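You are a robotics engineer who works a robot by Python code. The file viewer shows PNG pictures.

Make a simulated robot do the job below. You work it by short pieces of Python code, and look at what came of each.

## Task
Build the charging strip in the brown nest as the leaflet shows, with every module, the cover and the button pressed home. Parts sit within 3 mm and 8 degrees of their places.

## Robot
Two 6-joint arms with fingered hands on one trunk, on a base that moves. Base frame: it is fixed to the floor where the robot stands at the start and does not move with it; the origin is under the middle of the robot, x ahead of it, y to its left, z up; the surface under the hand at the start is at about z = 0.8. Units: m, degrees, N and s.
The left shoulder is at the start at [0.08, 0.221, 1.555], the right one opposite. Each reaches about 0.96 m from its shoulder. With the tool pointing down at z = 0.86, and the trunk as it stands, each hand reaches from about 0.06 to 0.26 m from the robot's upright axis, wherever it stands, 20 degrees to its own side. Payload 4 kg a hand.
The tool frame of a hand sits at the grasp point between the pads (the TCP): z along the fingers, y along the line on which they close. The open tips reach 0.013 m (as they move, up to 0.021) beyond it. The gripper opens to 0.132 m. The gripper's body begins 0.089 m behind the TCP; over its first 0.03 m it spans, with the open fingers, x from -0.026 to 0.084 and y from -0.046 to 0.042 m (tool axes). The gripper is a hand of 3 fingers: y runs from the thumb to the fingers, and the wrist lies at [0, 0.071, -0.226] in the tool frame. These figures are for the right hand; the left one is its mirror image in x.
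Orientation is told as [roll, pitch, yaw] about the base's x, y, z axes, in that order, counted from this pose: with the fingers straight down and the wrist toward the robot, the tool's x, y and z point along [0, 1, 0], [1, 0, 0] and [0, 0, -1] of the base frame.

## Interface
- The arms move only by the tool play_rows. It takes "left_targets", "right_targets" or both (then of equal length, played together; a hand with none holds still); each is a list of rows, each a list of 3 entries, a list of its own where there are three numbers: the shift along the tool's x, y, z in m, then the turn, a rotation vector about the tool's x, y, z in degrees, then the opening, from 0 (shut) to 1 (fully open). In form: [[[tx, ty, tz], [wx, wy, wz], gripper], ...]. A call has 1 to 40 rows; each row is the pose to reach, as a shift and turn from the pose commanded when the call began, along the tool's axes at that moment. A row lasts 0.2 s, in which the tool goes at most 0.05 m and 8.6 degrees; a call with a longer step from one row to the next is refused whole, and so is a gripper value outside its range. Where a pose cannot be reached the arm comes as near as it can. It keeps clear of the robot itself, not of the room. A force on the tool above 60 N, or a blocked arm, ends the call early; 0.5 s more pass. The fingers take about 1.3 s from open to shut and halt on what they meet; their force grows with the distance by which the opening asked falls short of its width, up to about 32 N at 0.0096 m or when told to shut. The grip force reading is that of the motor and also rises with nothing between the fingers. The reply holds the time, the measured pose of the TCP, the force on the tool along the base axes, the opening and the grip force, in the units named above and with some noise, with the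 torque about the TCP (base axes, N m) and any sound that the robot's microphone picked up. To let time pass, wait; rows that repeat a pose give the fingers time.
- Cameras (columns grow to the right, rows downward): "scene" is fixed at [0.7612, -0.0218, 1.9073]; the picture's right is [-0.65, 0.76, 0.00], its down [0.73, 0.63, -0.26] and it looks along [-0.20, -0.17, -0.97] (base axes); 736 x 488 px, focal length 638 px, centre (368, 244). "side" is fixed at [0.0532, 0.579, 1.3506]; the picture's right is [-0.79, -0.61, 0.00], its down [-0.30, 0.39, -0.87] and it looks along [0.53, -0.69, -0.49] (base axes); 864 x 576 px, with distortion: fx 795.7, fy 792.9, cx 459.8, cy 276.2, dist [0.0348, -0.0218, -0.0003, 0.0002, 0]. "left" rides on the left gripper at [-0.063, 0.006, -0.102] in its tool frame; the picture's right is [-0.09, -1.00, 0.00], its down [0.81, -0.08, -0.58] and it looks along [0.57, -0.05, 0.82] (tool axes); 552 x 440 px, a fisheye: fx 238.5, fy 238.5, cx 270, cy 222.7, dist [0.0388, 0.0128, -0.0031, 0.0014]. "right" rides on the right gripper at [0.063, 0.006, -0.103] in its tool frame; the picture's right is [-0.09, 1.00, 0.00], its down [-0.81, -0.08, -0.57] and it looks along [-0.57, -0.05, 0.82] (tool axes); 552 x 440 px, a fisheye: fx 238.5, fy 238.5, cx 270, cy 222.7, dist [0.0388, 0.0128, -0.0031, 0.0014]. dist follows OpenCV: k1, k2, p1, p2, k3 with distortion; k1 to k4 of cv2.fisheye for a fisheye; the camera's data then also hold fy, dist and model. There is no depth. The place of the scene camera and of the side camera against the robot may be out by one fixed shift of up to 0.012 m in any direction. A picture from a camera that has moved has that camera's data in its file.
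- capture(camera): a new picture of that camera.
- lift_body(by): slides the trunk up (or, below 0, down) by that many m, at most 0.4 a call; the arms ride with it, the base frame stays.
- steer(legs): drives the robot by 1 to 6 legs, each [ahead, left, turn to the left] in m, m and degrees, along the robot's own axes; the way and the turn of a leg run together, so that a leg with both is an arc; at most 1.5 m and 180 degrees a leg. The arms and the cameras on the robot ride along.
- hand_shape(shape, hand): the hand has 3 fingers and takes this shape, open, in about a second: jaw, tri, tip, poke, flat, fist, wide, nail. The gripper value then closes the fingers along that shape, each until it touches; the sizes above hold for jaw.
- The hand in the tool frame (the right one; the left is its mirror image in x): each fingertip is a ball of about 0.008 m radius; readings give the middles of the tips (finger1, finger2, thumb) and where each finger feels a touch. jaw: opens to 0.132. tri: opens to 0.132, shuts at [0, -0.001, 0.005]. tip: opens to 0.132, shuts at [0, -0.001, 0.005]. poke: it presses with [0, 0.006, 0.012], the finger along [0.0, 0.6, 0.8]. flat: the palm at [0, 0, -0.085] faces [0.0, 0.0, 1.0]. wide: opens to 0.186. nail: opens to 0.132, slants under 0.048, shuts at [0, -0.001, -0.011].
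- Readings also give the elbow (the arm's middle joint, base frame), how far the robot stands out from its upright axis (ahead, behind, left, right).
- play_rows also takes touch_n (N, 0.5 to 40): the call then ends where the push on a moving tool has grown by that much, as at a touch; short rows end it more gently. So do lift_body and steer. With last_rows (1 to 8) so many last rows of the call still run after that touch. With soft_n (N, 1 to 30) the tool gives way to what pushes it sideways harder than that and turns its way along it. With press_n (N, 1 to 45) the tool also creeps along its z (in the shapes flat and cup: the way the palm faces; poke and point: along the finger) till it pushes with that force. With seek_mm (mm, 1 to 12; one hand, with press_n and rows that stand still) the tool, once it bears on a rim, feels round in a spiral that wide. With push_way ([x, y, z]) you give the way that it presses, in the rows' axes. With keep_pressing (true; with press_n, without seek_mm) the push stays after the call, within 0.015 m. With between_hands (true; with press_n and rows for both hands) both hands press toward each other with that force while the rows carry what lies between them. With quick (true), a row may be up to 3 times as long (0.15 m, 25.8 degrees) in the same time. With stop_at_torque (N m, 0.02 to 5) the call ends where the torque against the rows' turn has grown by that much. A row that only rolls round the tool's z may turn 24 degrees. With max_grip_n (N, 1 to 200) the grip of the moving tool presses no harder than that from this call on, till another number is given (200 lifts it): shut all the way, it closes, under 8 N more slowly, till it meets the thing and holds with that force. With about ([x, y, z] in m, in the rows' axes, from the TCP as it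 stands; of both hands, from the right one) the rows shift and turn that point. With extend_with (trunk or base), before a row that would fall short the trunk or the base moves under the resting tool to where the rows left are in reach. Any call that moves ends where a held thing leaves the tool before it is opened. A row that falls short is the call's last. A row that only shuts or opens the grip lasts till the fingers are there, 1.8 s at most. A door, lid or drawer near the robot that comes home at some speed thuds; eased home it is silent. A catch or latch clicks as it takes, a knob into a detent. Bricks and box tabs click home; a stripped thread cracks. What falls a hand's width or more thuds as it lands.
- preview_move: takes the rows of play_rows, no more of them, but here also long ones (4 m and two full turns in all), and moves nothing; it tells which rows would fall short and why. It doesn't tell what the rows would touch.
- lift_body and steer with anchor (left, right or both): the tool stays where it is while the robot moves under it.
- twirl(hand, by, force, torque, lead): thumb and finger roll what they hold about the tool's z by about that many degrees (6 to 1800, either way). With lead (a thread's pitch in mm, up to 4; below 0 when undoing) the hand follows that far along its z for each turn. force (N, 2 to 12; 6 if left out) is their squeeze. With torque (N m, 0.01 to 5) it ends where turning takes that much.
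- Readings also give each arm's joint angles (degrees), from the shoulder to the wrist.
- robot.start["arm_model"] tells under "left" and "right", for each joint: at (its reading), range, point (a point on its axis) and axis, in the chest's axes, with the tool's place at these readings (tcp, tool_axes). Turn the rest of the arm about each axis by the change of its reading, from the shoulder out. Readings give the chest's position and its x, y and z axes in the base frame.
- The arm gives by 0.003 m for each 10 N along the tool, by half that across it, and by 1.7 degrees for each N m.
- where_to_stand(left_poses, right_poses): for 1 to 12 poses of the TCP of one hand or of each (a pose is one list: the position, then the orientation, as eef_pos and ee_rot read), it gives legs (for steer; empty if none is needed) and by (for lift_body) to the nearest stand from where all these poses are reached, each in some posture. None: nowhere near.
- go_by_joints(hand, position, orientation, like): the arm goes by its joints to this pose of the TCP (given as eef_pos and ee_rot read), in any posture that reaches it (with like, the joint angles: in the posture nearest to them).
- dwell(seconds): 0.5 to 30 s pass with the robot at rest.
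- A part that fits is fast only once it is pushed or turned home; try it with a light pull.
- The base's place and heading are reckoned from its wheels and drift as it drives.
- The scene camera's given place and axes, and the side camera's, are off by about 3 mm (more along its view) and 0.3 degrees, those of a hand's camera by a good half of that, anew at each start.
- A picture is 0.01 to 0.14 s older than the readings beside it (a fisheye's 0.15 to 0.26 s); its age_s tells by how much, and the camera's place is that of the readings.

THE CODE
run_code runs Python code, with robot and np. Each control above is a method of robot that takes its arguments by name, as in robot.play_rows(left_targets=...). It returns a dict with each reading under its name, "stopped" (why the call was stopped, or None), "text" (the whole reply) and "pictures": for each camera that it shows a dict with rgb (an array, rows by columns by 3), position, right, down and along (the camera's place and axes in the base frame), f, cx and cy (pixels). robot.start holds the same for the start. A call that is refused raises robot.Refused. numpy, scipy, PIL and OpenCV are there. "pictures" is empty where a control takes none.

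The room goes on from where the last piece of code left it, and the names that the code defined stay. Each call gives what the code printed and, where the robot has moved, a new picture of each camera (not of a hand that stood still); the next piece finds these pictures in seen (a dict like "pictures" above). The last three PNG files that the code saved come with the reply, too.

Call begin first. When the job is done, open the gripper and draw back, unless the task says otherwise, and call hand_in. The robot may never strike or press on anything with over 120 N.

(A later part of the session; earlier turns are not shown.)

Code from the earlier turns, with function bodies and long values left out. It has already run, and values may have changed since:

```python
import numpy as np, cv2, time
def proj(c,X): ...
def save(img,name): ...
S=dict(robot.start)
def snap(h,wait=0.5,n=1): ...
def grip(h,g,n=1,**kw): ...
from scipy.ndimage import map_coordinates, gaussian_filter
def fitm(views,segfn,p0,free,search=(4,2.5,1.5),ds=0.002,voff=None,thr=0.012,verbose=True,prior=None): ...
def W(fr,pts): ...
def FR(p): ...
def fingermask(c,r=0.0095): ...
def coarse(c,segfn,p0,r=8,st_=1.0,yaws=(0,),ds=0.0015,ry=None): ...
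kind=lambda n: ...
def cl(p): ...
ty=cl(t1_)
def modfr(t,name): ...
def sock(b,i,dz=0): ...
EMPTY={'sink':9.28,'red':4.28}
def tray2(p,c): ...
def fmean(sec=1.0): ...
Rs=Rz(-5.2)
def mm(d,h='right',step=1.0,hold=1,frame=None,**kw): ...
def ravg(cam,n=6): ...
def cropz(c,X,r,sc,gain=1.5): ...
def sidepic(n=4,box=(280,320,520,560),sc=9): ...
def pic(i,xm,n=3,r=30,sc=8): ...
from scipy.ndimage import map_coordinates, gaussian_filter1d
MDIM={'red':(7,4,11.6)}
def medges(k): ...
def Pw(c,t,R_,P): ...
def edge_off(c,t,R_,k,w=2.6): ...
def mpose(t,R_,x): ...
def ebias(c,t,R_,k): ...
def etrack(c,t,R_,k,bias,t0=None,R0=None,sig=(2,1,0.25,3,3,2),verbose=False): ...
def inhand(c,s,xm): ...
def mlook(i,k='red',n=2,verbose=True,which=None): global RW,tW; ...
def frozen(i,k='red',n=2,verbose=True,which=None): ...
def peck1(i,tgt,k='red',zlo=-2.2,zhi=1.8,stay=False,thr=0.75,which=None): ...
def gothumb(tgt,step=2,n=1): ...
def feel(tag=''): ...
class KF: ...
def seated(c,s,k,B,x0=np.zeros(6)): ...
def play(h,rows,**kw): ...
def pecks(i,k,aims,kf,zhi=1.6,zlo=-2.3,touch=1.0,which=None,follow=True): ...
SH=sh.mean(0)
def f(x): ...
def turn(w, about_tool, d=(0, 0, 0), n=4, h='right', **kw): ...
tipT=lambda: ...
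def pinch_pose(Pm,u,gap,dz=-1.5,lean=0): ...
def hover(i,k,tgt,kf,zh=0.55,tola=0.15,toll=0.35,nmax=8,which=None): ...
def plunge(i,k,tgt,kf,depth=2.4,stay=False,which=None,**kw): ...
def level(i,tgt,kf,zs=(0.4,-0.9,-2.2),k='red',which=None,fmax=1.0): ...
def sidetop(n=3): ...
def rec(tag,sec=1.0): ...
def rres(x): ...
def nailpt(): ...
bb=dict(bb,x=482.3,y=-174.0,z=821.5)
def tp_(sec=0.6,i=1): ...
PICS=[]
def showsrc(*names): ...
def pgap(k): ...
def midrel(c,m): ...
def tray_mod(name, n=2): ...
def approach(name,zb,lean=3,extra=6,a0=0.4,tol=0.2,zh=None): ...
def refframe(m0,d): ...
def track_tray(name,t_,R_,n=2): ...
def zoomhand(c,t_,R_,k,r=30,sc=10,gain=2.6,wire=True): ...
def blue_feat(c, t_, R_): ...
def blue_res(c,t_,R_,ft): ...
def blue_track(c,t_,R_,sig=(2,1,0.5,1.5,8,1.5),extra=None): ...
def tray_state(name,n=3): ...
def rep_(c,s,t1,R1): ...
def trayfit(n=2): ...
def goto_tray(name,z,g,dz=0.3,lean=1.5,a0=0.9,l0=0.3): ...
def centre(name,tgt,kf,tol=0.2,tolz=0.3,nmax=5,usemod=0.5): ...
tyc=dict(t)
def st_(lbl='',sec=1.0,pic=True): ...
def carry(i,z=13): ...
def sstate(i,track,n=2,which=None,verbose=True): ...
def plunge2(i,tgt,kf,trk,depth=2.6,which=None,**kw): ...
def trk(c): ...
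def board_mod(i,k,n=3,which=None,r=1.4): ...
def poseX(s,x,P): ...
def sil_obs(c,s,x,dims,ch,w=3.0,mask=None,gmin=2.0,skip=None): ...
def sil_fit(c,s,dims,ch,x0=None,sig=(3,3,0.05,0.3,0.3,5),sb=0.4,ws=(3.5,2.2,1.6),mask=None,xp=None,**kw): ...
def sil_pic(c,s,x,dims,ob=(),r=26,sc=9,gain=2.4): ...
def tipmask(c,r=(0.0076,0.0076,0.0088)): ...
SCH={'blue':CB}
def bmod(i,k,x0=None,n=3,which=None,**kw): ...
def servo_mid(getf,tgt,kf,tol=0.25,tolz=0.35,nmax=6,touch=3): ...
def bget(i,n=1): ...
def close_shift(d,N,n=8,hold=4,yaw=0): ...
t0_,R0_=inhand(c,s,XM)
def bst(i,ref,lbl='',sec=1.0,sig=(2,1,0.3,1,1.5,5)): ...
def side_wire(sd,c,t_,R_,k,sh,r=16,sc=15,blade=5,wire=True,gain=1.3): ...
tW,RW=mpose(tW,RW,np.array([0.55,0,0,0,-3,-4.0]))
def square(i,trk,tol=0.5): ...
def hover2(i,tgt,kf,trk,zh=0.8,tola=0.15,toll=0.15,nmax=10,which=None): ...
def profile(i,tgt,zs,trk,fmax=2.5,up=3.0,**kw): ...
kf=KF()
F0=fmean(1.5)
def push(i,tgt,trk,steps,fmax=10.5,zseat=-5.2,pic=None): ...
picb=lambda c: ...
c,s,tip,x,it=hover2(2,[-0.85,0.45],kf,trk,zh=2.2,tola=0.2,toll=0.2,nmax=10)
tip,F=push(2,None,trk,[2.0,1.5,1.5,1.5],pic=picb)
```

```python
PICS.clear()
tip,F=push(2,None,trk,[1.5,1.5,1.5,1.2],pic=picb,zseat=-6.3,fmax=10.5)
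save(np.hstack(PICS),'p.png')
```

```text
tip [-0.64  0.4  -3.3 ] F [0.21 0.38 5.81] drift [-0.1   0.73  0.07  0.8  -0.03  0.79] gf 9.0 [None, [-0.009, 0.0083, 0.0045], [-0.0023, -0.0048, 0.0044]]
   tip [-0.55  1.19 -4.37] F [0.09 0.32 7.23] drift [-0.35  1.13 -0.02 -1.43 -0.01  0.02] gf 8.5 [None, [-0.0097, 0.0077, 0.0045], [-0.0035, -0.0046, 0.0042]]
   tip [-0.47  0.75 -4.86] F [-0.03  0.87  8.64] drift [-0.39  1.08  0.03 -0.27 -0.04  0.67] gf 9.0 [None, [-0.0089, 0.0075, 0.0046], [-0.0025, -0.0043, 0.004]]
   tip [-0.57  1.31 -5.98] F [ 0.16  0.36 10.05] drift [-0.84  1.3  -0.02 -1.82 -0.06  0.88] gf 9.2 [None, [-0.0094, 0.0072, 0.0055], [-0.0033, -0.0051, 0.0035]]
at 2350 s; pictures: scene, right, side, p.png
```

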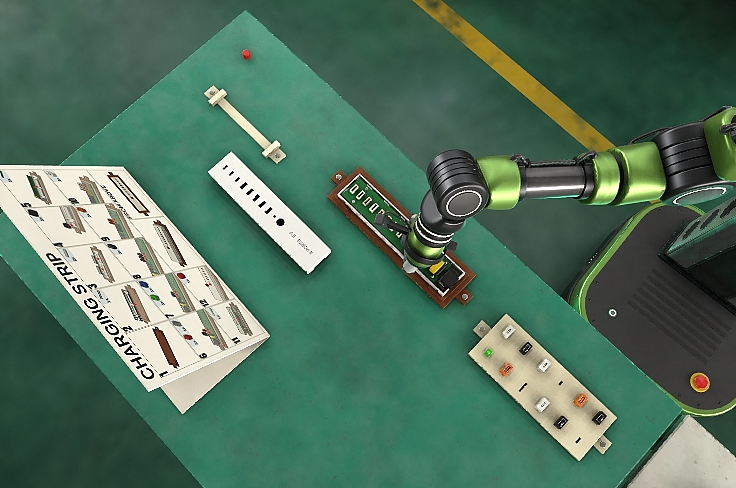

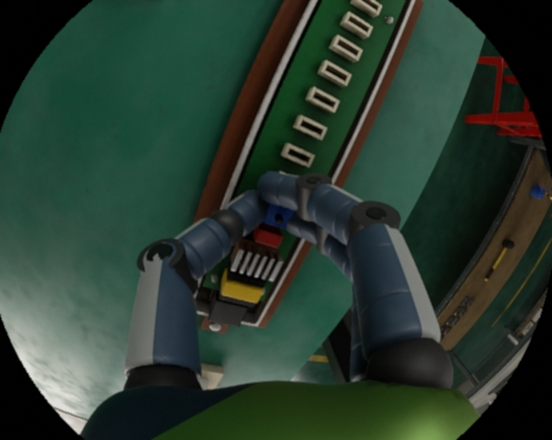

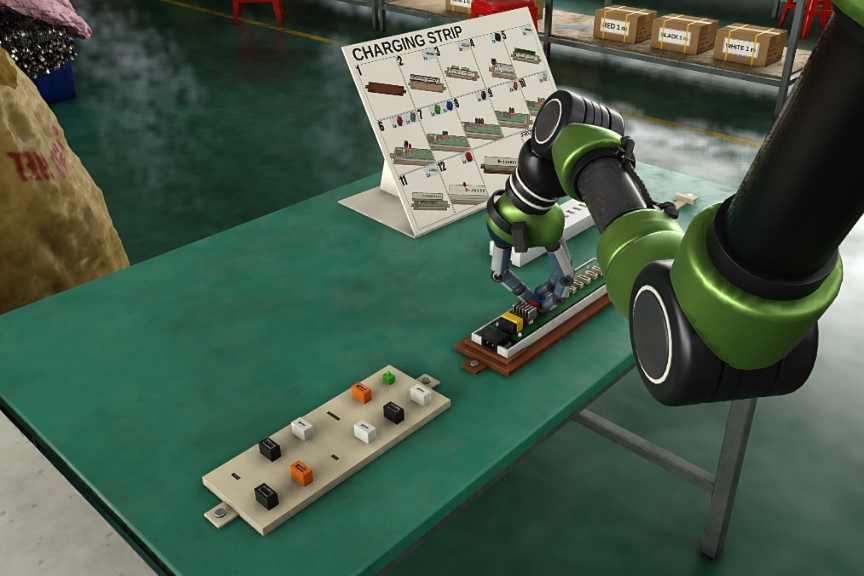

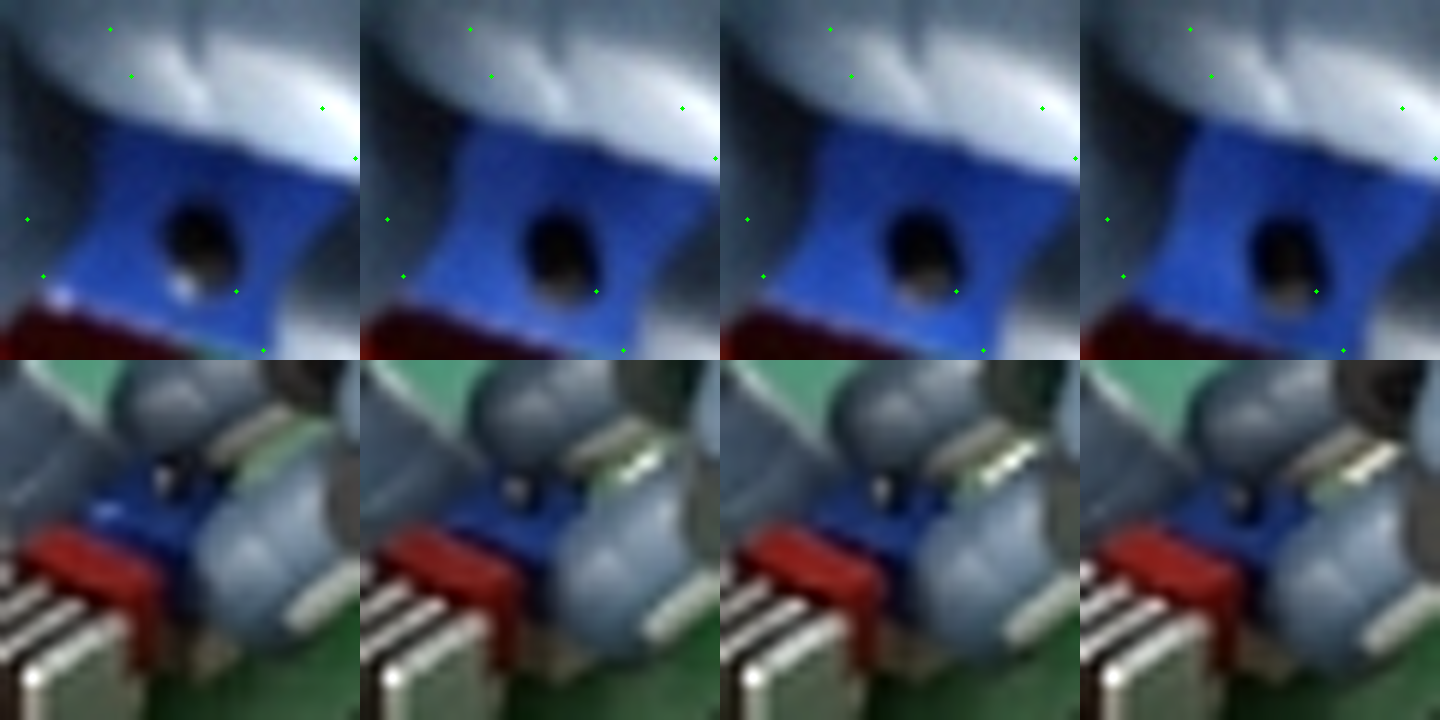

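```python
PICS.clear()
tip,F=push(2,None,trk,[1.0,1.0,1.0],pic=picb,zseat=-8,fmax=12.5)
save(np.hstack(PICS),'p.png')
```

```text
>> heard: snap
   tip [-0.47  0.93 -6.93] F [-0.37  0.82  8.96] drift [-0.67  0.85 -0.02 -1.32 -0.02 -0.28] gf 9.0 [None, [-0.0092, 0.0083, 0.0053], [-0.0029, -0.0058, 0.0065]]
   tip [-0.23  1.12 -7.19] F [-0.15 -0.48 10.59] drift [-0.96  0.76 -0.01 -1.35 -0.02 -0.71] gf 9.1 [None, [-0.0088, 0.0076, 0.0048], [-0.0042, -0.0059, 0.0066]]
   tip [-0.09  1.13 -7.3 ] F [ 0.6   0.09 12.46] drift [-1.19  0.78 -0.03 -1.93 -0.09  0.86] gf 9.2 [None, [-0.0092, 0.0081, 0.0049], [-0.0044, -0.0064, 0.0065]]
at 2355 s; pictures: scene, side, p.png
```

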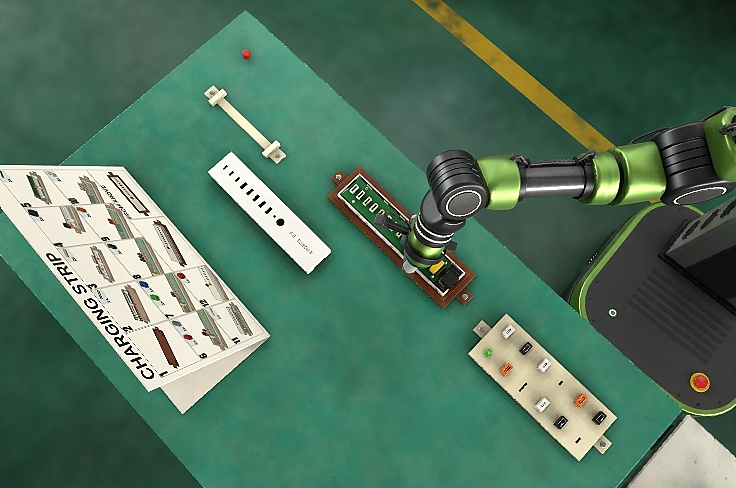

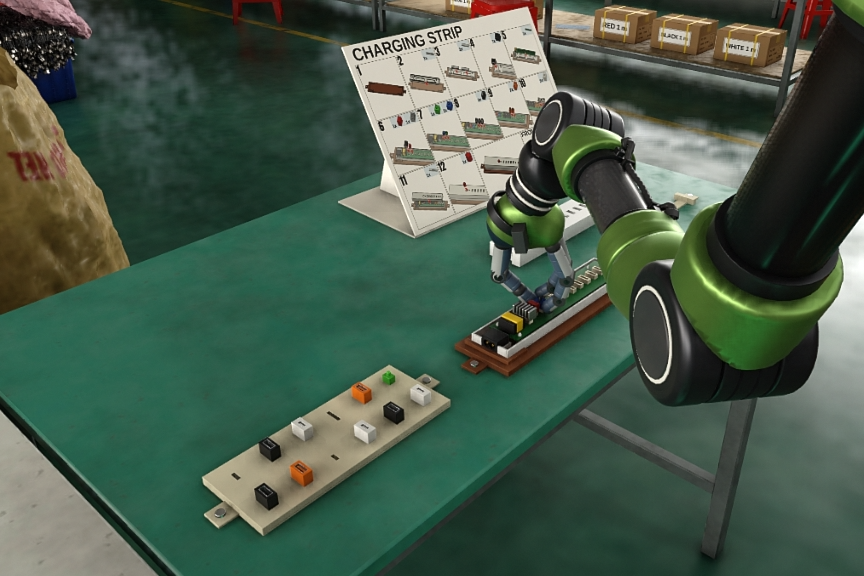

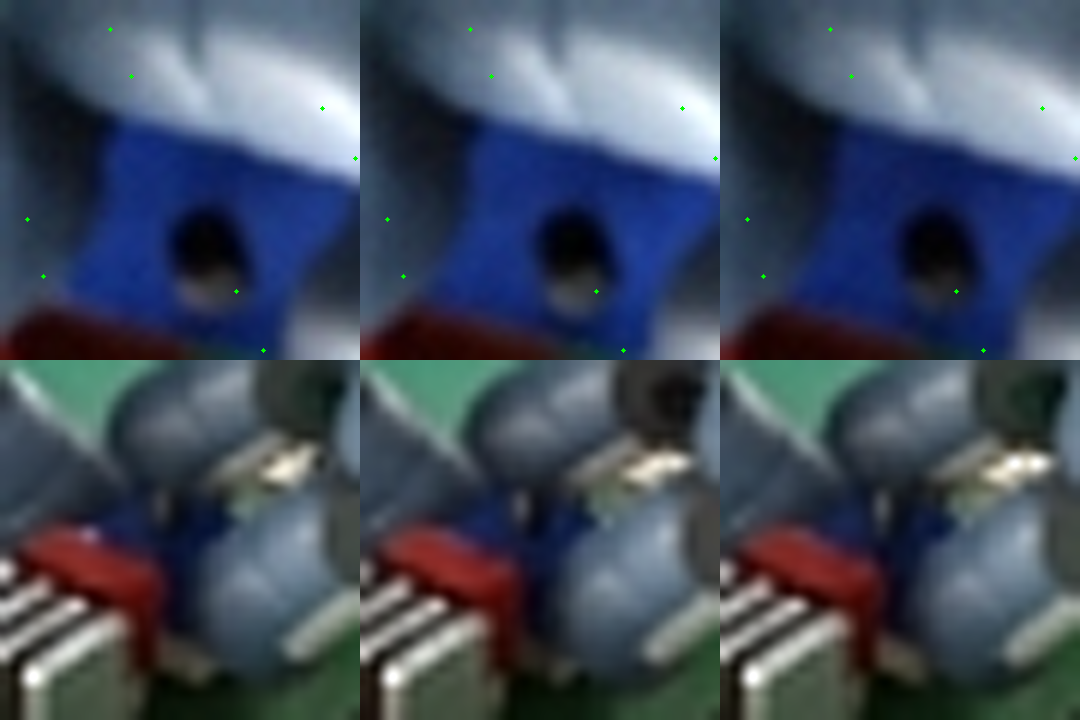

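```python
mm([0,0,5.0],step=1.0); print(Rs.T@(fmean(0.6)-F0))
grip('right',0.13,n=5,max_grip_n=4); print(Rs.T@(fmean(0.6)-F0),S.get('right_touch'))
mm([0,0,16],step=2)
c,s,xm,ob,e=bmod(2,'blue',n=4,sig=(2,2,1,3,3,5)); print(xm.round(2),e)
c,s,xm,ob,e=bmod(2,'blue',n=4); print(xm.round(2),e)
save(np.hstack([sil_pic(c,s,xm,MDIM['blue'],ob,r=30,sc=8),sidepic(4,box=(286,326,520,560),sc=12)]),'p.png')
```

```text
[ 1.5129 -0.0732  4.44  ]
[-1.1498 -0.3858  4.2   ] [None, None, [-0.0048, -0.0188, 0.0146]]
[-0.35  0.27  0.12 -2.36 -1.18  1.81  0.35] 0.10266099443999707
[-0.52  0.4   0.   -0.06  0.01  1.97  0.43] 0.1306475109330864
at 2363 s; pictures: scene, right, side, p.png
```

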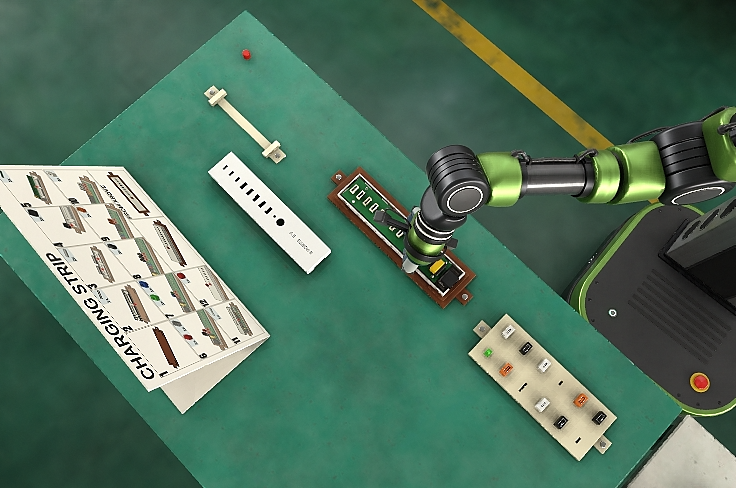

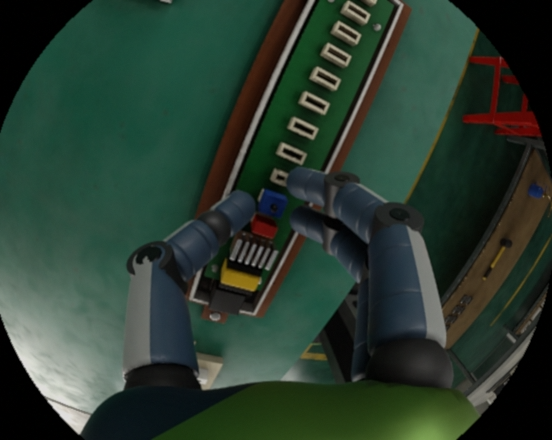

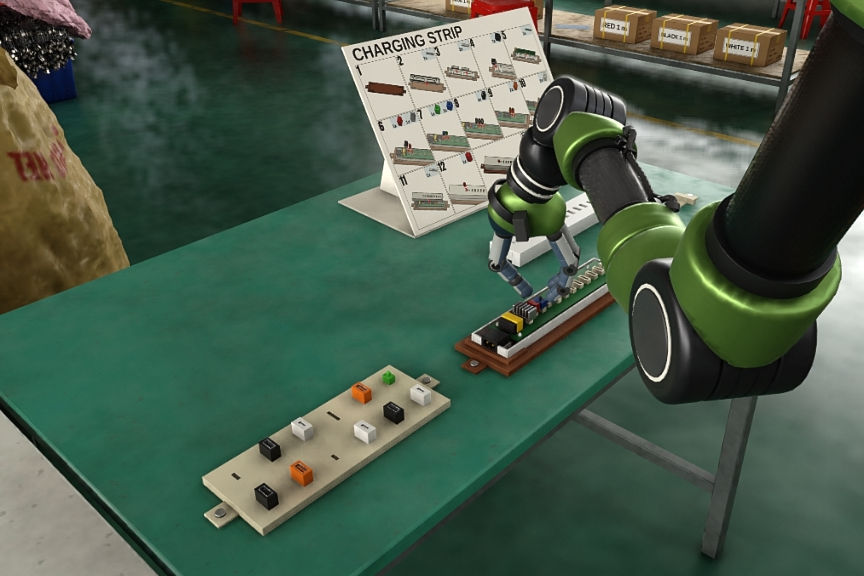

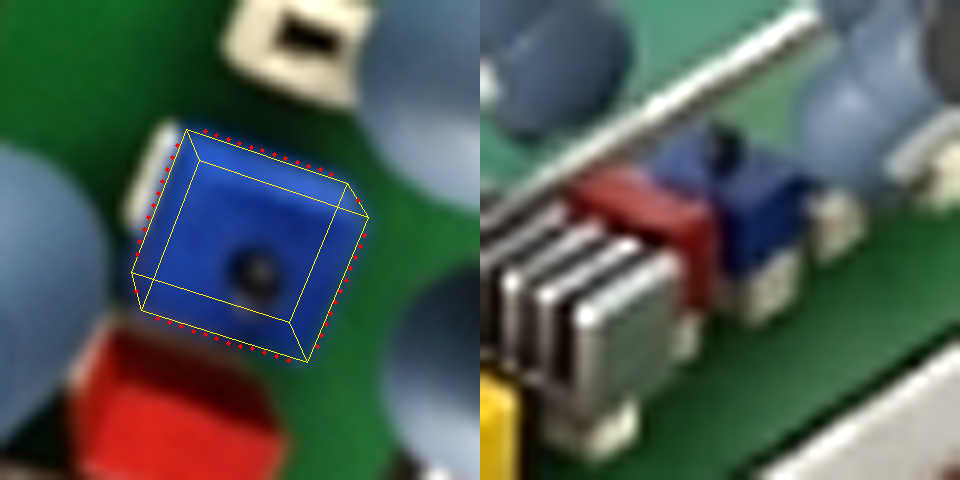

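```python
MDIM['green']=(5.7,3.95,9.5); SCH['green']=(-0.6,1.0,-0.45)
def tget(name,n=2):
    global tyc
    c=fingermask(snap('right',n=n),r=0.0085); t=coarse(c,tray2,ty,r=3); t=fitm([c],tray2,t,['x','y','yaw','z'],search=(2,1.5,1),ds=0.0007,verbose=False); tyc=t
    return c,modfr(t,name)
def tmod(name,n=3,x0=None,**kw):
    k=kind(name); c,s=tget(name,n); x,ob,e=sil_fit(c,s,MDIM[k],SCH[k],x0=x0,mask=tipmask(c),**kw); return c,s,x,ob,e
goto_tray('green',26,0.085,dz=0.3,lean=3,a0=0.7,l0=0)
c,s,xm,ob,e=tmod('green',n=5); print(xm.round(2),e,len(ob),midrel(c,s),cl(tyc),tyc['_n'])
save(np.hstack([sil_pic(c,s,xm,MDIM['green'],ob,r=24,sc=10,gain=1.6),cropz(c,poseX(s,xm,[[0,0,5]])[0],24,10,1.6)[0]]),'p.png')
```

```text
[ 0.76 -0.42 -0.   -0.09  0.14  0.07  0.21] 0.22253264663793004 33 [ 1.7597 -0.5685 25.7699] {'x': 533.74, 'y': 172.66, 'yaw': -5.54, 'z': 809.43, 'W': 48.2, 'L': 122.31} 376
at 2369 s; pictures: scene, right, side, p.png
```

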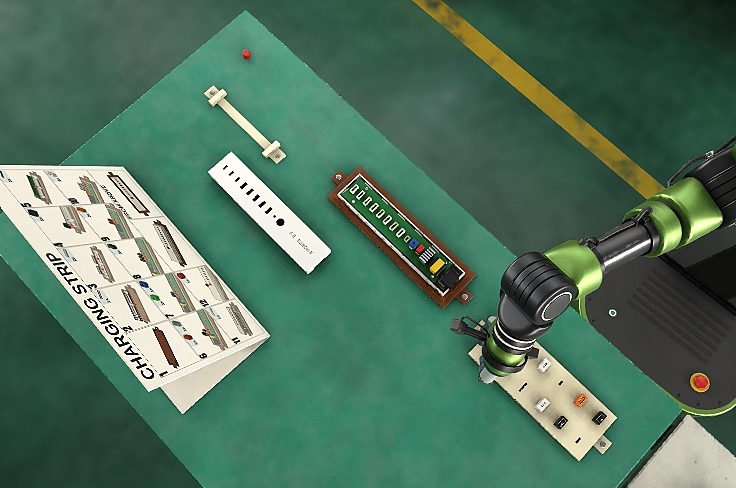

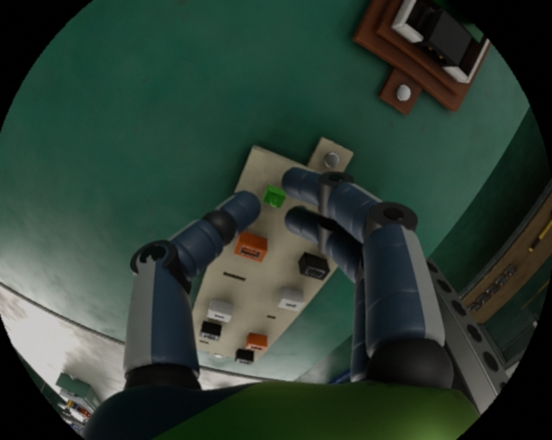

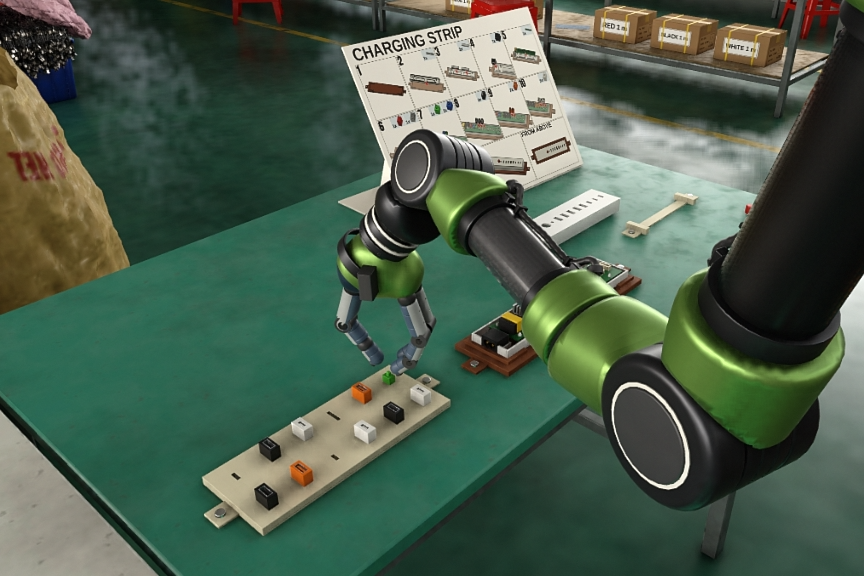

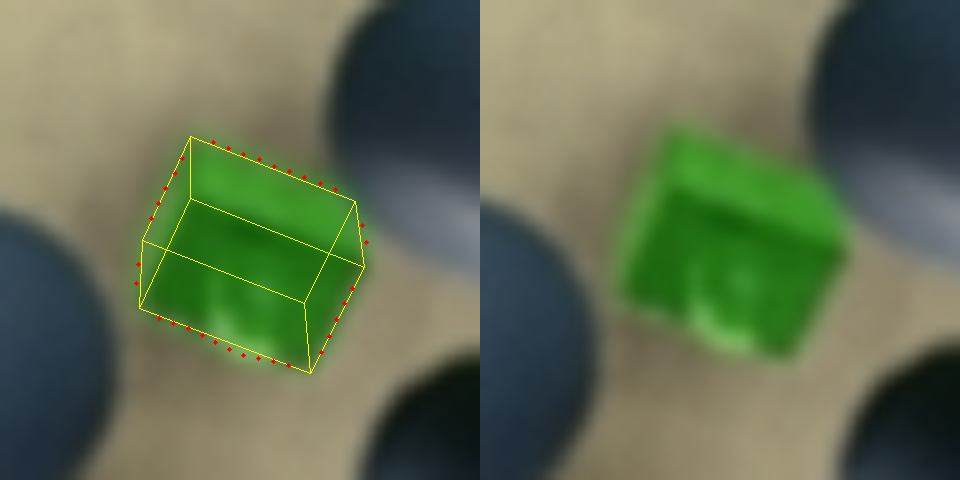

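```python
def offfr(s,x):
    o=W(FR(s),[[x[0],x[1],0]])[0]*1000; return dict(s,x=o[0],y=o[1])
def down_to(name,zb,xm,a0=0.7,nails=False):
    global F0,XS
    F0=fmean(1.2); kf=KF(); get=lambda: (lambda c,s:(c,offfr(s,XS)))(*tget(name,1))
    XS=xm.copy(); zh=MDIM[kind(name)][2]+4
    servo_mid(get,[a0,0,zh],kf,tol=0.6,tolz=1.2,nmax=3)
    c,s,x1,ob,e=tmod(name,n=4,x0=xm); print('  module',x1.round(2),round(e,2),len(ob)); XS=x1
    kf=KF(); c,s=servo_mid(get,[a0,0,zb],kf,tol=0.3,tolz=0.45,nmax=5)
    if nails:
        for it in range(4):
            F=Rs.T@(fmean(0.8)-F0); tc=S.get('right_touch'); c,s=get(); print('  ',midrel(c,s).round(2),F.round(2),tc)
            if F[2]>0.9: break
            kf.go([a0,0,kf.m[2]-0.5])
    c,s,x2,ob,e=tmod(name,n=4,x0=x1); print('  module',x2.round(2),round(e,2),len(ob),'mid',midrel(c,offfr(s,XS)).round(2))
    return c,s,x2,ob
c,s,x2,ob=down_to('green',9.4,xm,nails=True); Cpre=c
PICS.clear(); PICS.append(sil_pic(c,s,x2,MDIM['green'],ob,r=24,sc=10,gain=2))
save(np.hstack(PICS),'p.png')
```

```text
mid [ 1.06 -0.28 25.83] F [-0.4 -0.1 -0.7] None
  mid [ 0.68  0.74 14.27] F [ 0.2 -0.2 -0.1] None
  mid [ 0.51 -0.34 14.08] F [-0.9  0.1 -0.4] None
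  module [ 1.11 -0.65 -0.   -0.2   0.29  0.17  0.26] 0.24 37
  mid [ 0.19 -0.08 14.16] F [ 0.4 -0.5 -0.2] None
  mid [0.59 0.01 9.75] F [-0.2 -0.6  1.6] None
   [0.71 0.29 9.83] [ 0.15 -0.15  2.61] [None, None, [-0.0046, -0.0152, 0.0151]]
  module [ 1.04 -0.35 -0.   -0.28  0.41 -0.57  0.3 ] 0.25 35 mid [0.62 0.04 9.74]
at 2380 s; pictures: scene, right, side, p.png
```

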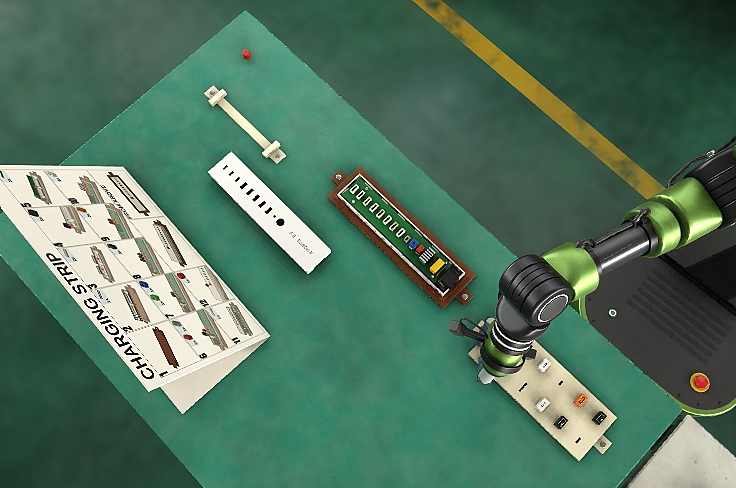

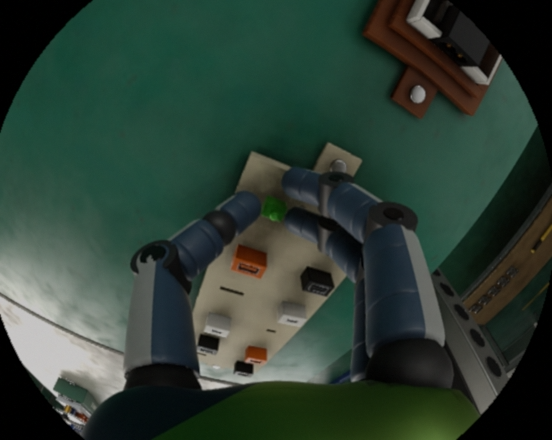

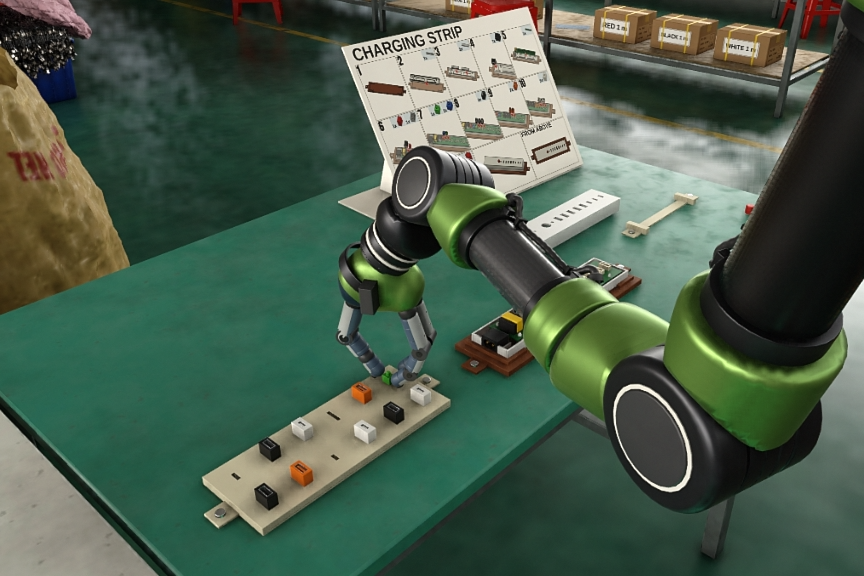

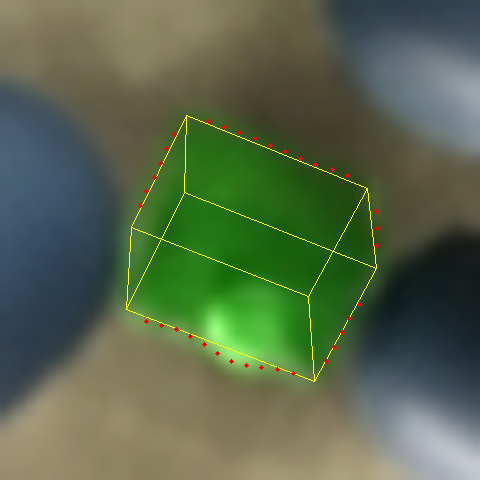

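```python
XS=(XS+x2)/2
def patch_shift(c0,c1,t_,R_,P,rx=6,ry=4,search=5,ch=None):
    # sub-pixel shift (px) of the patch around module point P between two hand pictures; also in mm along a and l
    u=proj(c0,Pw(c0,t_,R_,[P]))[0]; ea=proj(c0,Pw(c0,t_,R_,[np.add(P,[1,0,0])]))[0]-u; el=proj(c0,Pw(c0,t_,R_,[np.add(P,[0,1,0])]))[0]-u
    A,L=np.meshgrid(np.arange(-rx,rx+.01,0.35),np.arange(-ry,ry+.01,0.35)); Q=u+A[...,None]*ea+L[...,None]*el
    def smp(c,d):
        x0,y0=int(u[0])-32,int(u[1])-32; im=np.log(c['rgb'][y0:y0+65,x0:x0+65].astype(float)+12)
        im=im-gaussian_filter(im,(4,4,0)); return lambda d: np.stack([map_coordinates(im[...,k],[Q[...,1]+d[1]-y0,Q[...,0]+d[0]-x0],order=1) for k in range(3)],-1)
    T=smp(c0,0)((0,0)); T-=T.mean((0,1)); f=smp(c1,0)
    def sc(d):
        V=f(d); V=V-V.mean((0,1)); return (T*V).sum()/np.sqrt((T*T).sum()*(V*V).sum()+1e-12)
    best=max(((sc((i,j)),i,j) for i in range(-search,search+1) for j in range(-search,search+1))); d=np.array(best[1:],float)
    from scipy.optimize import minimize
    r=minimize(lambda d:-sc(d),d,method='Nelder-Mead',options=dict(xatol=0.01,fatol=1e-5,initial_simplex=d+np.array([[0,0],[.5,0],[0,.5]])))
    return np.r_[np.linalg.solve(np.c_[ea,el],r.x),-r.fun]
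def tst(name,lbl='',sec=1.0,ref=None):
    k=kind(name); F=Rs.T@(fmean(sec)-F0); tc=S.get('right_touch'); c,s=tget(name,3); s=offfr(s,XS)
    sh=patch_shift(ref,c,t0_,R0_,*PATCH[k]) if ref is not None else None
    print(lbl,'mid',midrel(c,s).round(2),'F',F.round(2),'gf',S['right_grasp_force'],'shift',None if sh is None else sh.round(2),'\n    touch',tc,'tips',(np.array(S['right_fingertips'])*1000).round(1).tolist())
    PICS.append(zoomhand(c,t0_,R0_,k,r=22,gain=3)); return c,s,F
PATCH={'green':([0,2.0,9.5],3.5,3.5)}
t0_,R0_=inhand(Cpre,offfr(s,XS),np.zeros(6)); PICS.clear(); PICS.append(zoomhand(Cpre,t0_,R0_,'green',r=22,gain=3))
close_shift([0.4,0.2,0.5],3,yaw=1.5); c1,s1,F=tst('green','3N',ref=Cpre)
mm([0.2,0.1,3.0],step=0.8); c2,s1,F=tst('green','up',ref=c1)
save(np.hstack(PICS),'p.png')
```

```text
3N mid [ 1.38  0.77 10.4 ] F [-0.54 -0.18  3.69] gf 3.0 shift [-0.77 -0.97  0.86] 
    touch [None, [-0.0127, 0.0087, 0.01], [-0.0046, -0.0046, 0.0084]] tips [[11.7, 6.1, 5.3], [-12.0, 11.3, 5.4], [-0.4, -9.8, 4.5]]
up mid [ 1.7  0.6 12.3] F [-0.32  0.03 -0.17] gf 3.1 shift [-0.15 -0.17  0.92] 
    touch [None, [-0.0082, 0.0059, 0.0062], [-0.0041, -0.0044, 0.0066]] tips [[11.7, 6.1, 5.3], [-12.0, 11.3, 5.4], [1.0, -9.2, 5.0]]
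at 2386 s; pictures: scene, right, side, p.png
```

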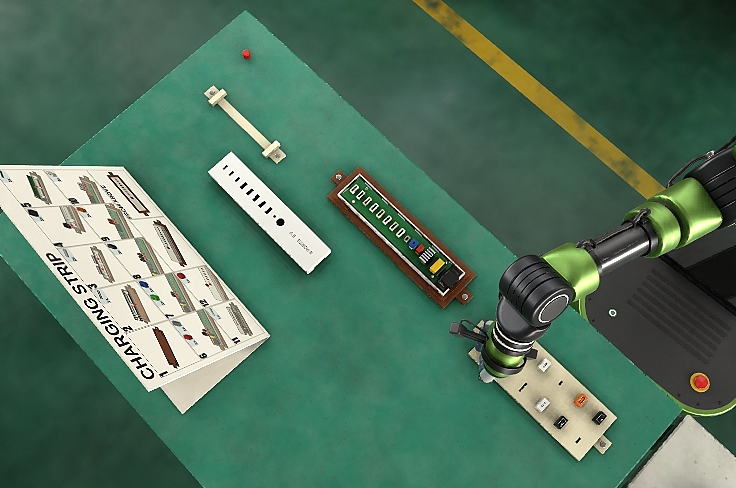

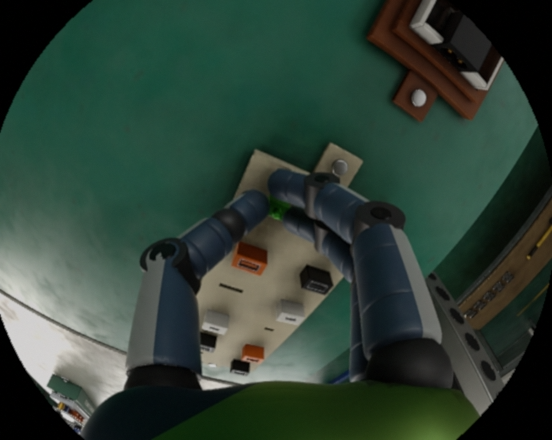

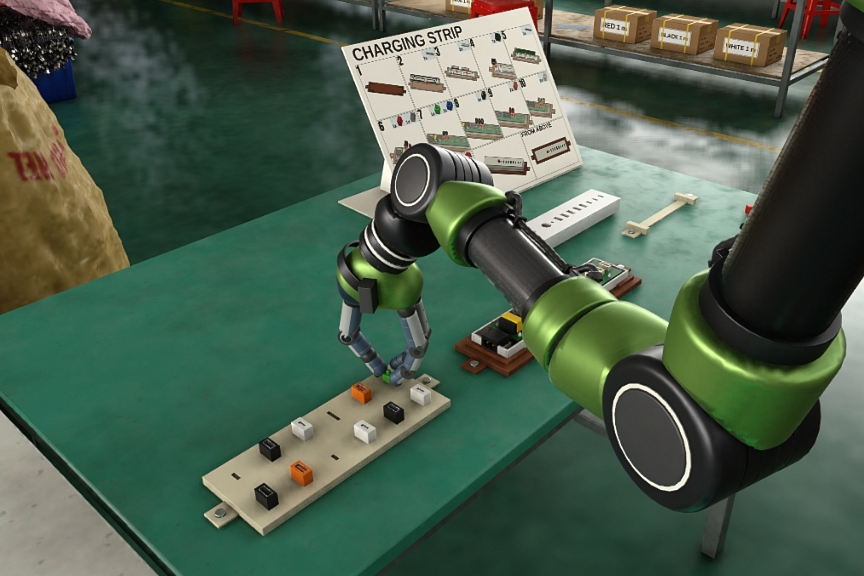

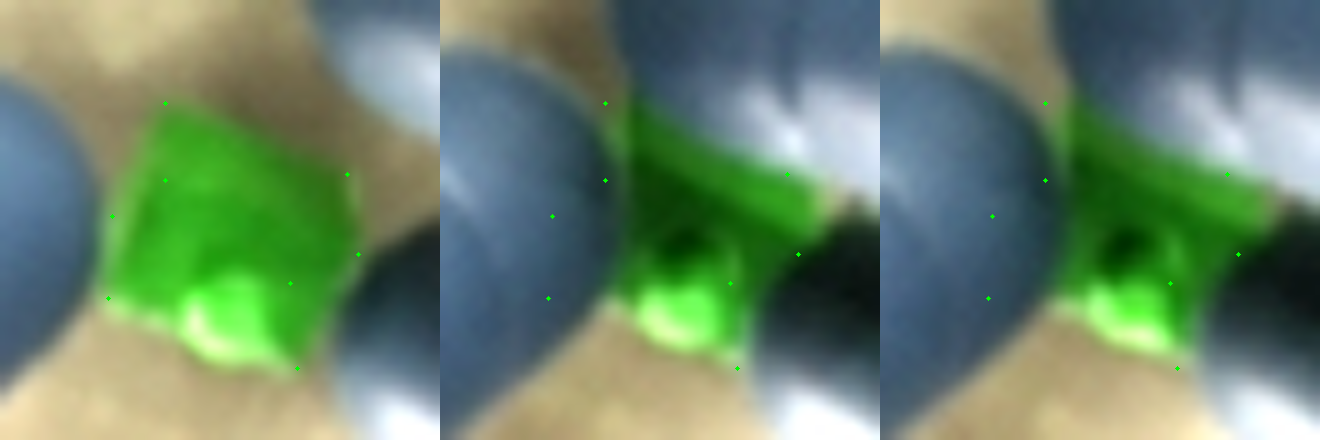

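```python
tW,RW=inhand(c2,s1,np.array([0.1,-0.1,1.8,0,0,-1.0])); t0_,R0_=tW,RW; CREF=c2
def trk(c):
    try: return patch_shift(CREF,c,tW,RW,*PATCH[KK],search=3)
    except Exception as ex: return np.full(3,np.nan)
KK='green'; PATCH['green']=([0,1.0,9.5],3.0,3.0)
mm([0,0,9],step=1.0); c,s=tget('green',3); print(trk(c)); EMPTY['green']=3.28; PICS.clear(); PICS.append(zoomhand(c,tW,RW,KK,r=22,gain=3))
carry(4,z=11); F0=fmean(1.2)
c,s,tip,rv,x=square(4,trk); kf=KF(); kf.obs(tip); PICS.append(zoomhand(c,tW,RW,KK,r=22,gain=3))
def plunge2(i,tgt,kf,trk,depth=2.6,which=None,**kw):
    c,s,tip0,x0,it=hover2(i,tgt,kf,trk,which=which,**kw)
    mm([0,0,-depth],step=9,hold=1)
    F=Rs.T@(fmean(0.6)-F0)
    c,s,tip,rv,x=sstate(i,trk,n=1,which=which,verbose=False)
    ok=F[2]<0.7
    print(i,'hover',tip0.round(2),it,'to',tip.round(2),'F',F.round(2),'drift0',x0.round(2),'drift',x.round(2),'FREE' if ok else 'blocked')
    mm([0,0,depth+0.8],step=9); kf.m[2]+=0.8
    return ok,tip
kf.go([0,0.3,3],step=2,touch_n=2.5)
plunge2(4,[0,0.3],kf,trk,tola=0.6,toll=0.2,nmax=6,zh=0.8,depth=3.0)
c,s,tip,rv,x=sstate(4,trk); PICS.append(zoomhand(c,tW,RW,KK,r=22,gain=3)); save(np.hstack(PICS),'p.png')
```

```text
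[0.1018 0.1387 0.9442]
tip [ 0.08 -0.84  4.34] rot [-0.2 -0.1 -0. ] drift [0.42 0.06 0.93] gf 3.0 fit 372 0.15
4 hover [0.01 0.45 0.65] 1 to [-0.4   0.51 -3.03] F [ 0.2   0.07 -0.18] drift0 [0.31 0.   0.93] drift [ 0.35 -0.14  0.9 ] FREE
tip [-0.79  0.49  1.5 ] rot [-0.1 -0.2 -0.1] drift [ 0.35 -0.15  0.92] gf 3.2 fit 371 0.13
at 2403 s; pictures: scene, right, side, p.png
```

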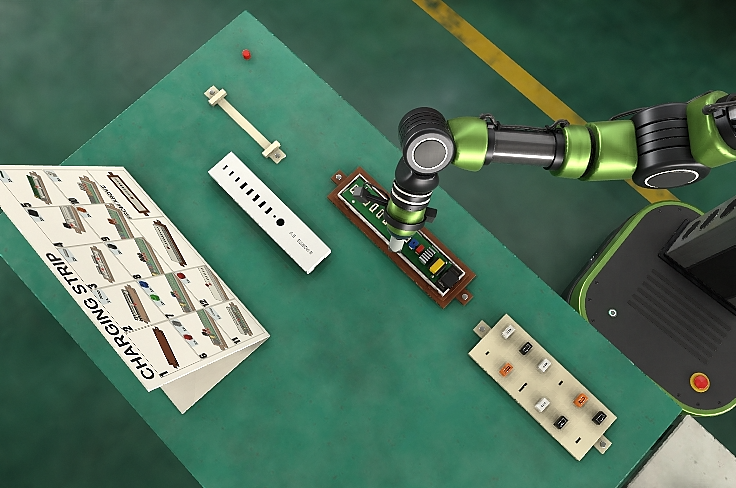

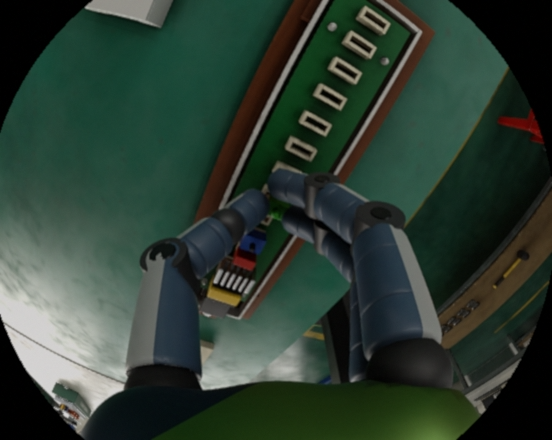

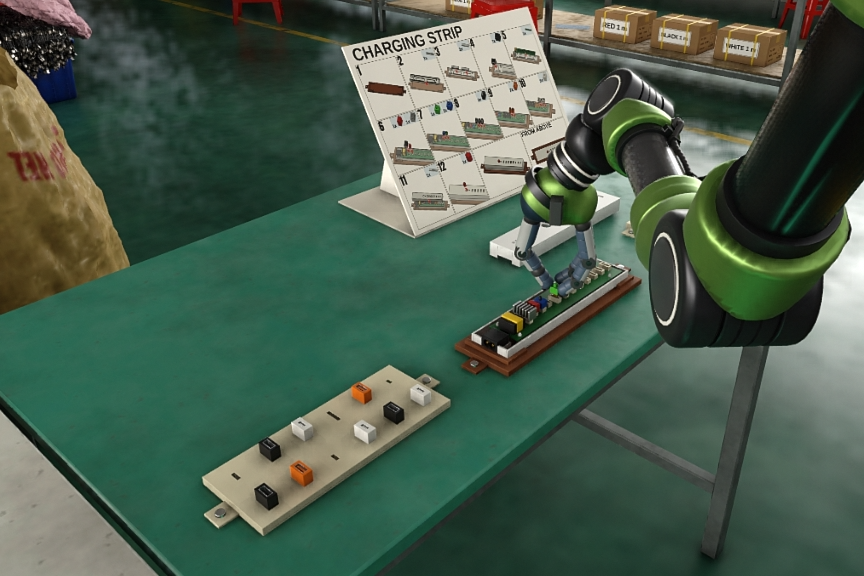

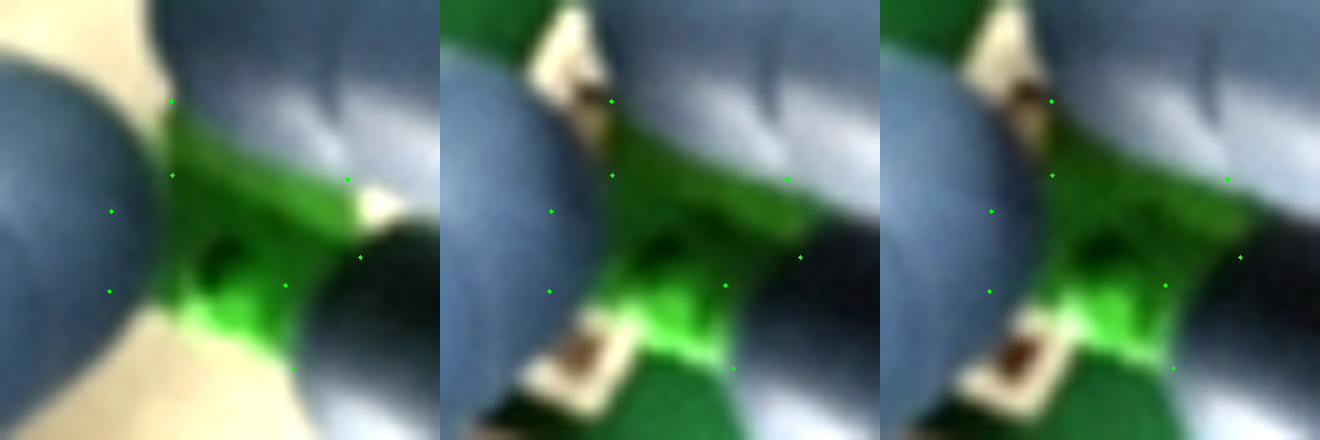

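```python
for tg in ([3.4,0.35],[-3.4,0.35]):
    ok,tp2=plunge2(4,tg,kf,trk,tola=0.25,toll=0.3,nmax=6,zh=0.6,depth=2.6)
    tg2=[tg[0]+np.sign(tg[0])*(0.7 if ok else -0.7),0.35]
    ok,tp2=plunge2(4,tg2,kf,trk,tola=0.25,toll=0.3,nmax=6,zh=0.6,depth=2.6)
kf.go([0,0.35,3],step=2)
c,s,tip,rv,x=sstate(4,trk); save(np.hstack([zoomhand(c,tW,RW,KK,r=24,gain=3),sidepic(4,box=(272,312,532,572),sc=12)]),'p.png'); print(S.get('right_touch'))
```

```text
4 hover [3.51 0.08 0.7 ] 5 to [ 3.02  0.14 -2.15] F [ 0.35 -0.35 -0.32] drift0 [0.4  0.09 0.92] drift [ 0.39 -0.05  0.91] FREE
4 hover [3.96 0.41 0.86] 3 to [ 3.38  0.47 -1.83] F [ 0.11  0.07 -0.36] drift0 [0.41 0.01 0.93] drift [0.45 0.01 0.9 ] FREE
4 hover [-3.32  0.26  1.08] 2 to [-3.52  0.07 -2.82] F [ 0.75  0.26 -0.15] drift0 [ 0.38 -0.13  0.91] drift [ 0.31 -0.05  0.89] FREE
4 hover [-4.14  1.02  0.66] 5 to [-3.82  0.5  -0.8 ] F [0.47 0.17 2.16] drift0 [ 0.33 -0.13  0.92] drift [0.38 0.25 0.9 ] blocked
tip [-0.    0.8   2.18] rot [-0.2 -0.2  0. ] drift [0.59 0.17 0.92] gf 2.6 fit 369 0.13
None
at 2433 s; pictures: scene, side, p.png
```

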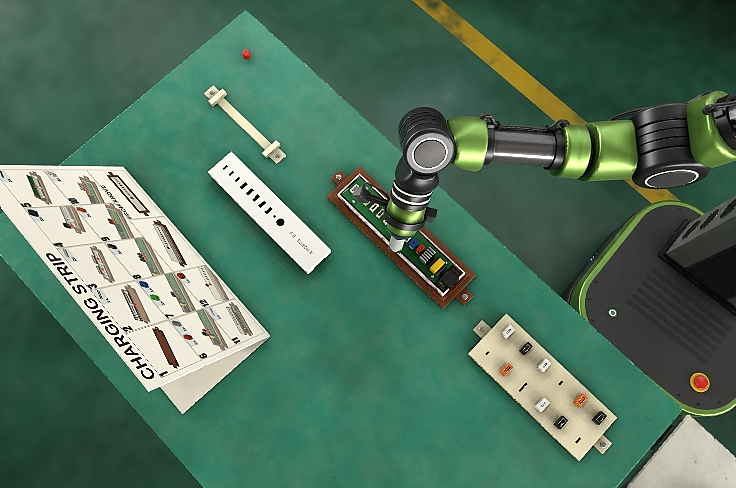

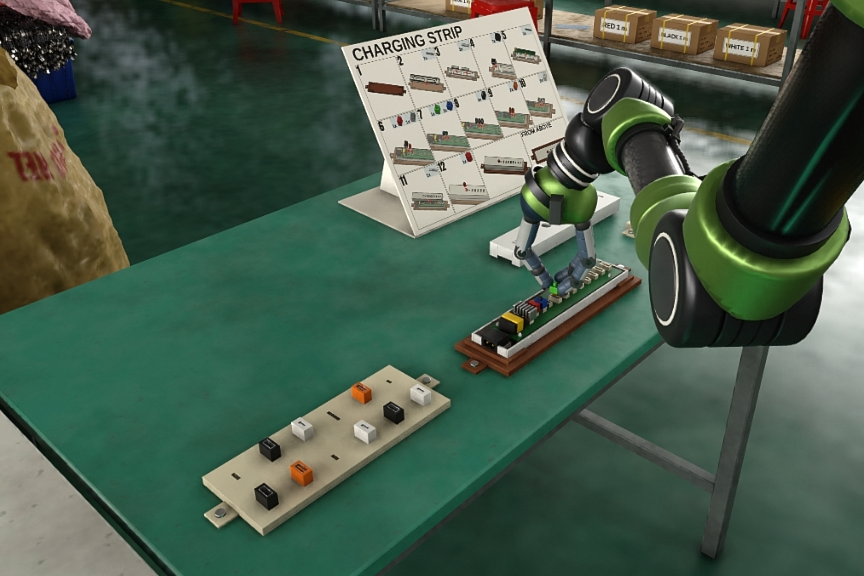

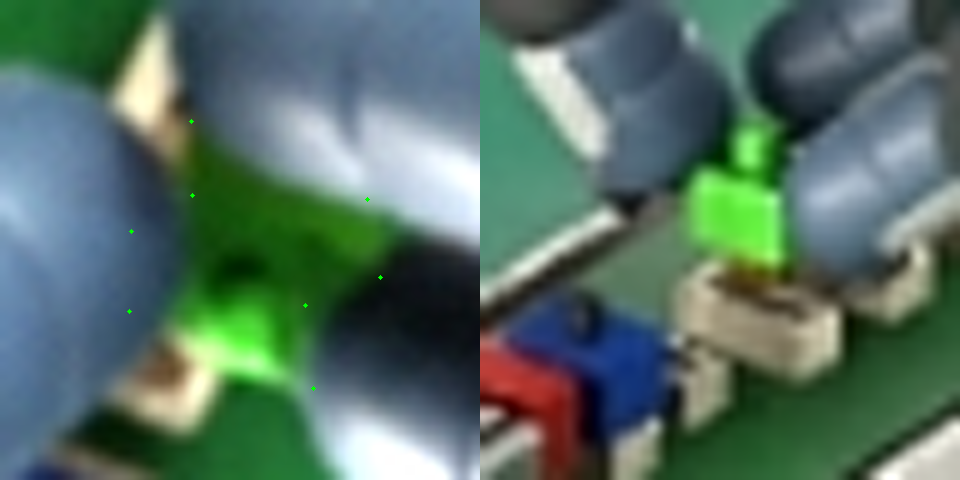

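```python
PICS.clear()
mm([0,0,3],step=2); mm([0,16,0],step=4,touch_n=2.5)
c,s,tip,rv,x=sstate(3,trk); kf=KF(); kf.obs(tip); F0=fmean(1.2)
def mkpic(i):
    u=proj(ravg('side',1),W(FR(sock(bb,i)),[[0,0,6]]))[0]+np.array(SH); box=(int(u[1])-15,int(u[1])+15,int(u[0])-15,int(u[0])+15)
    return lambda c: np.vstack([zoomhand(c,tW,RW,KK,r=18,gain=3),sidepic(2,box=box,sc=12)])
pic3=mkpic(3)
c,s,tip,x,it=hover2(3,[0.15,0.25],kf,trk,zh=2.2,tola=0.2,toll=0.2,nmax=10); print(tip,it,kf.m)
tip,F=push(3,None,trk,[2.2,1.5,1.3,1.0],pic=pic3,fmax=3.9)
save(np.hstack(PICS),'p.png')
```

```text
tip [-0.2   0.69  6.02] rot [-0.1 -0.2 -0. ] drift [0.43 0.13 0.92] gf 2.9 fit 386 0.13
[-0.1621  0.0965  1.9885] 9 [0.0121 0.2144 2.0679]
   tip [0.28 1.04 0.47] F [-0.02  0.24  1.39] drift [0.48 0.16 0.9 ] gf 3.1 [None, [-0.0075, 0.0072, 0.007], [-0.0035, -0.0041, 0.0071]]
   tip [ 0.47  0.59 -0.44] F [-0.25  0.62  2.75] drift [0.43 0.35 0.89] gf 2.9 [None, [-0.008, 0.0074, 0.0067], [-0.0037, -0.0034, 0.0068]]
   tip [ 0.49  0.46 -1.17] F [0.24 0.27 3.49] drift [0.29 0.47 0.9 ] gf 2.8 [None, [-0.0085, 0.0071, 0.0079], [-0.0035, -0.0041, 0.0055]]
   tip [ 0.26  0.81 -1.79] F [0.09 0.44 4.24] drift [0.12 0.64 0.9 ] gf 3.2 [None, [-0.0083, 0.0076, 0.0066], [-0.0025, -0.0037, 0.0058]]
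at 2455 s; pictures: scene, right, side, p.png
```

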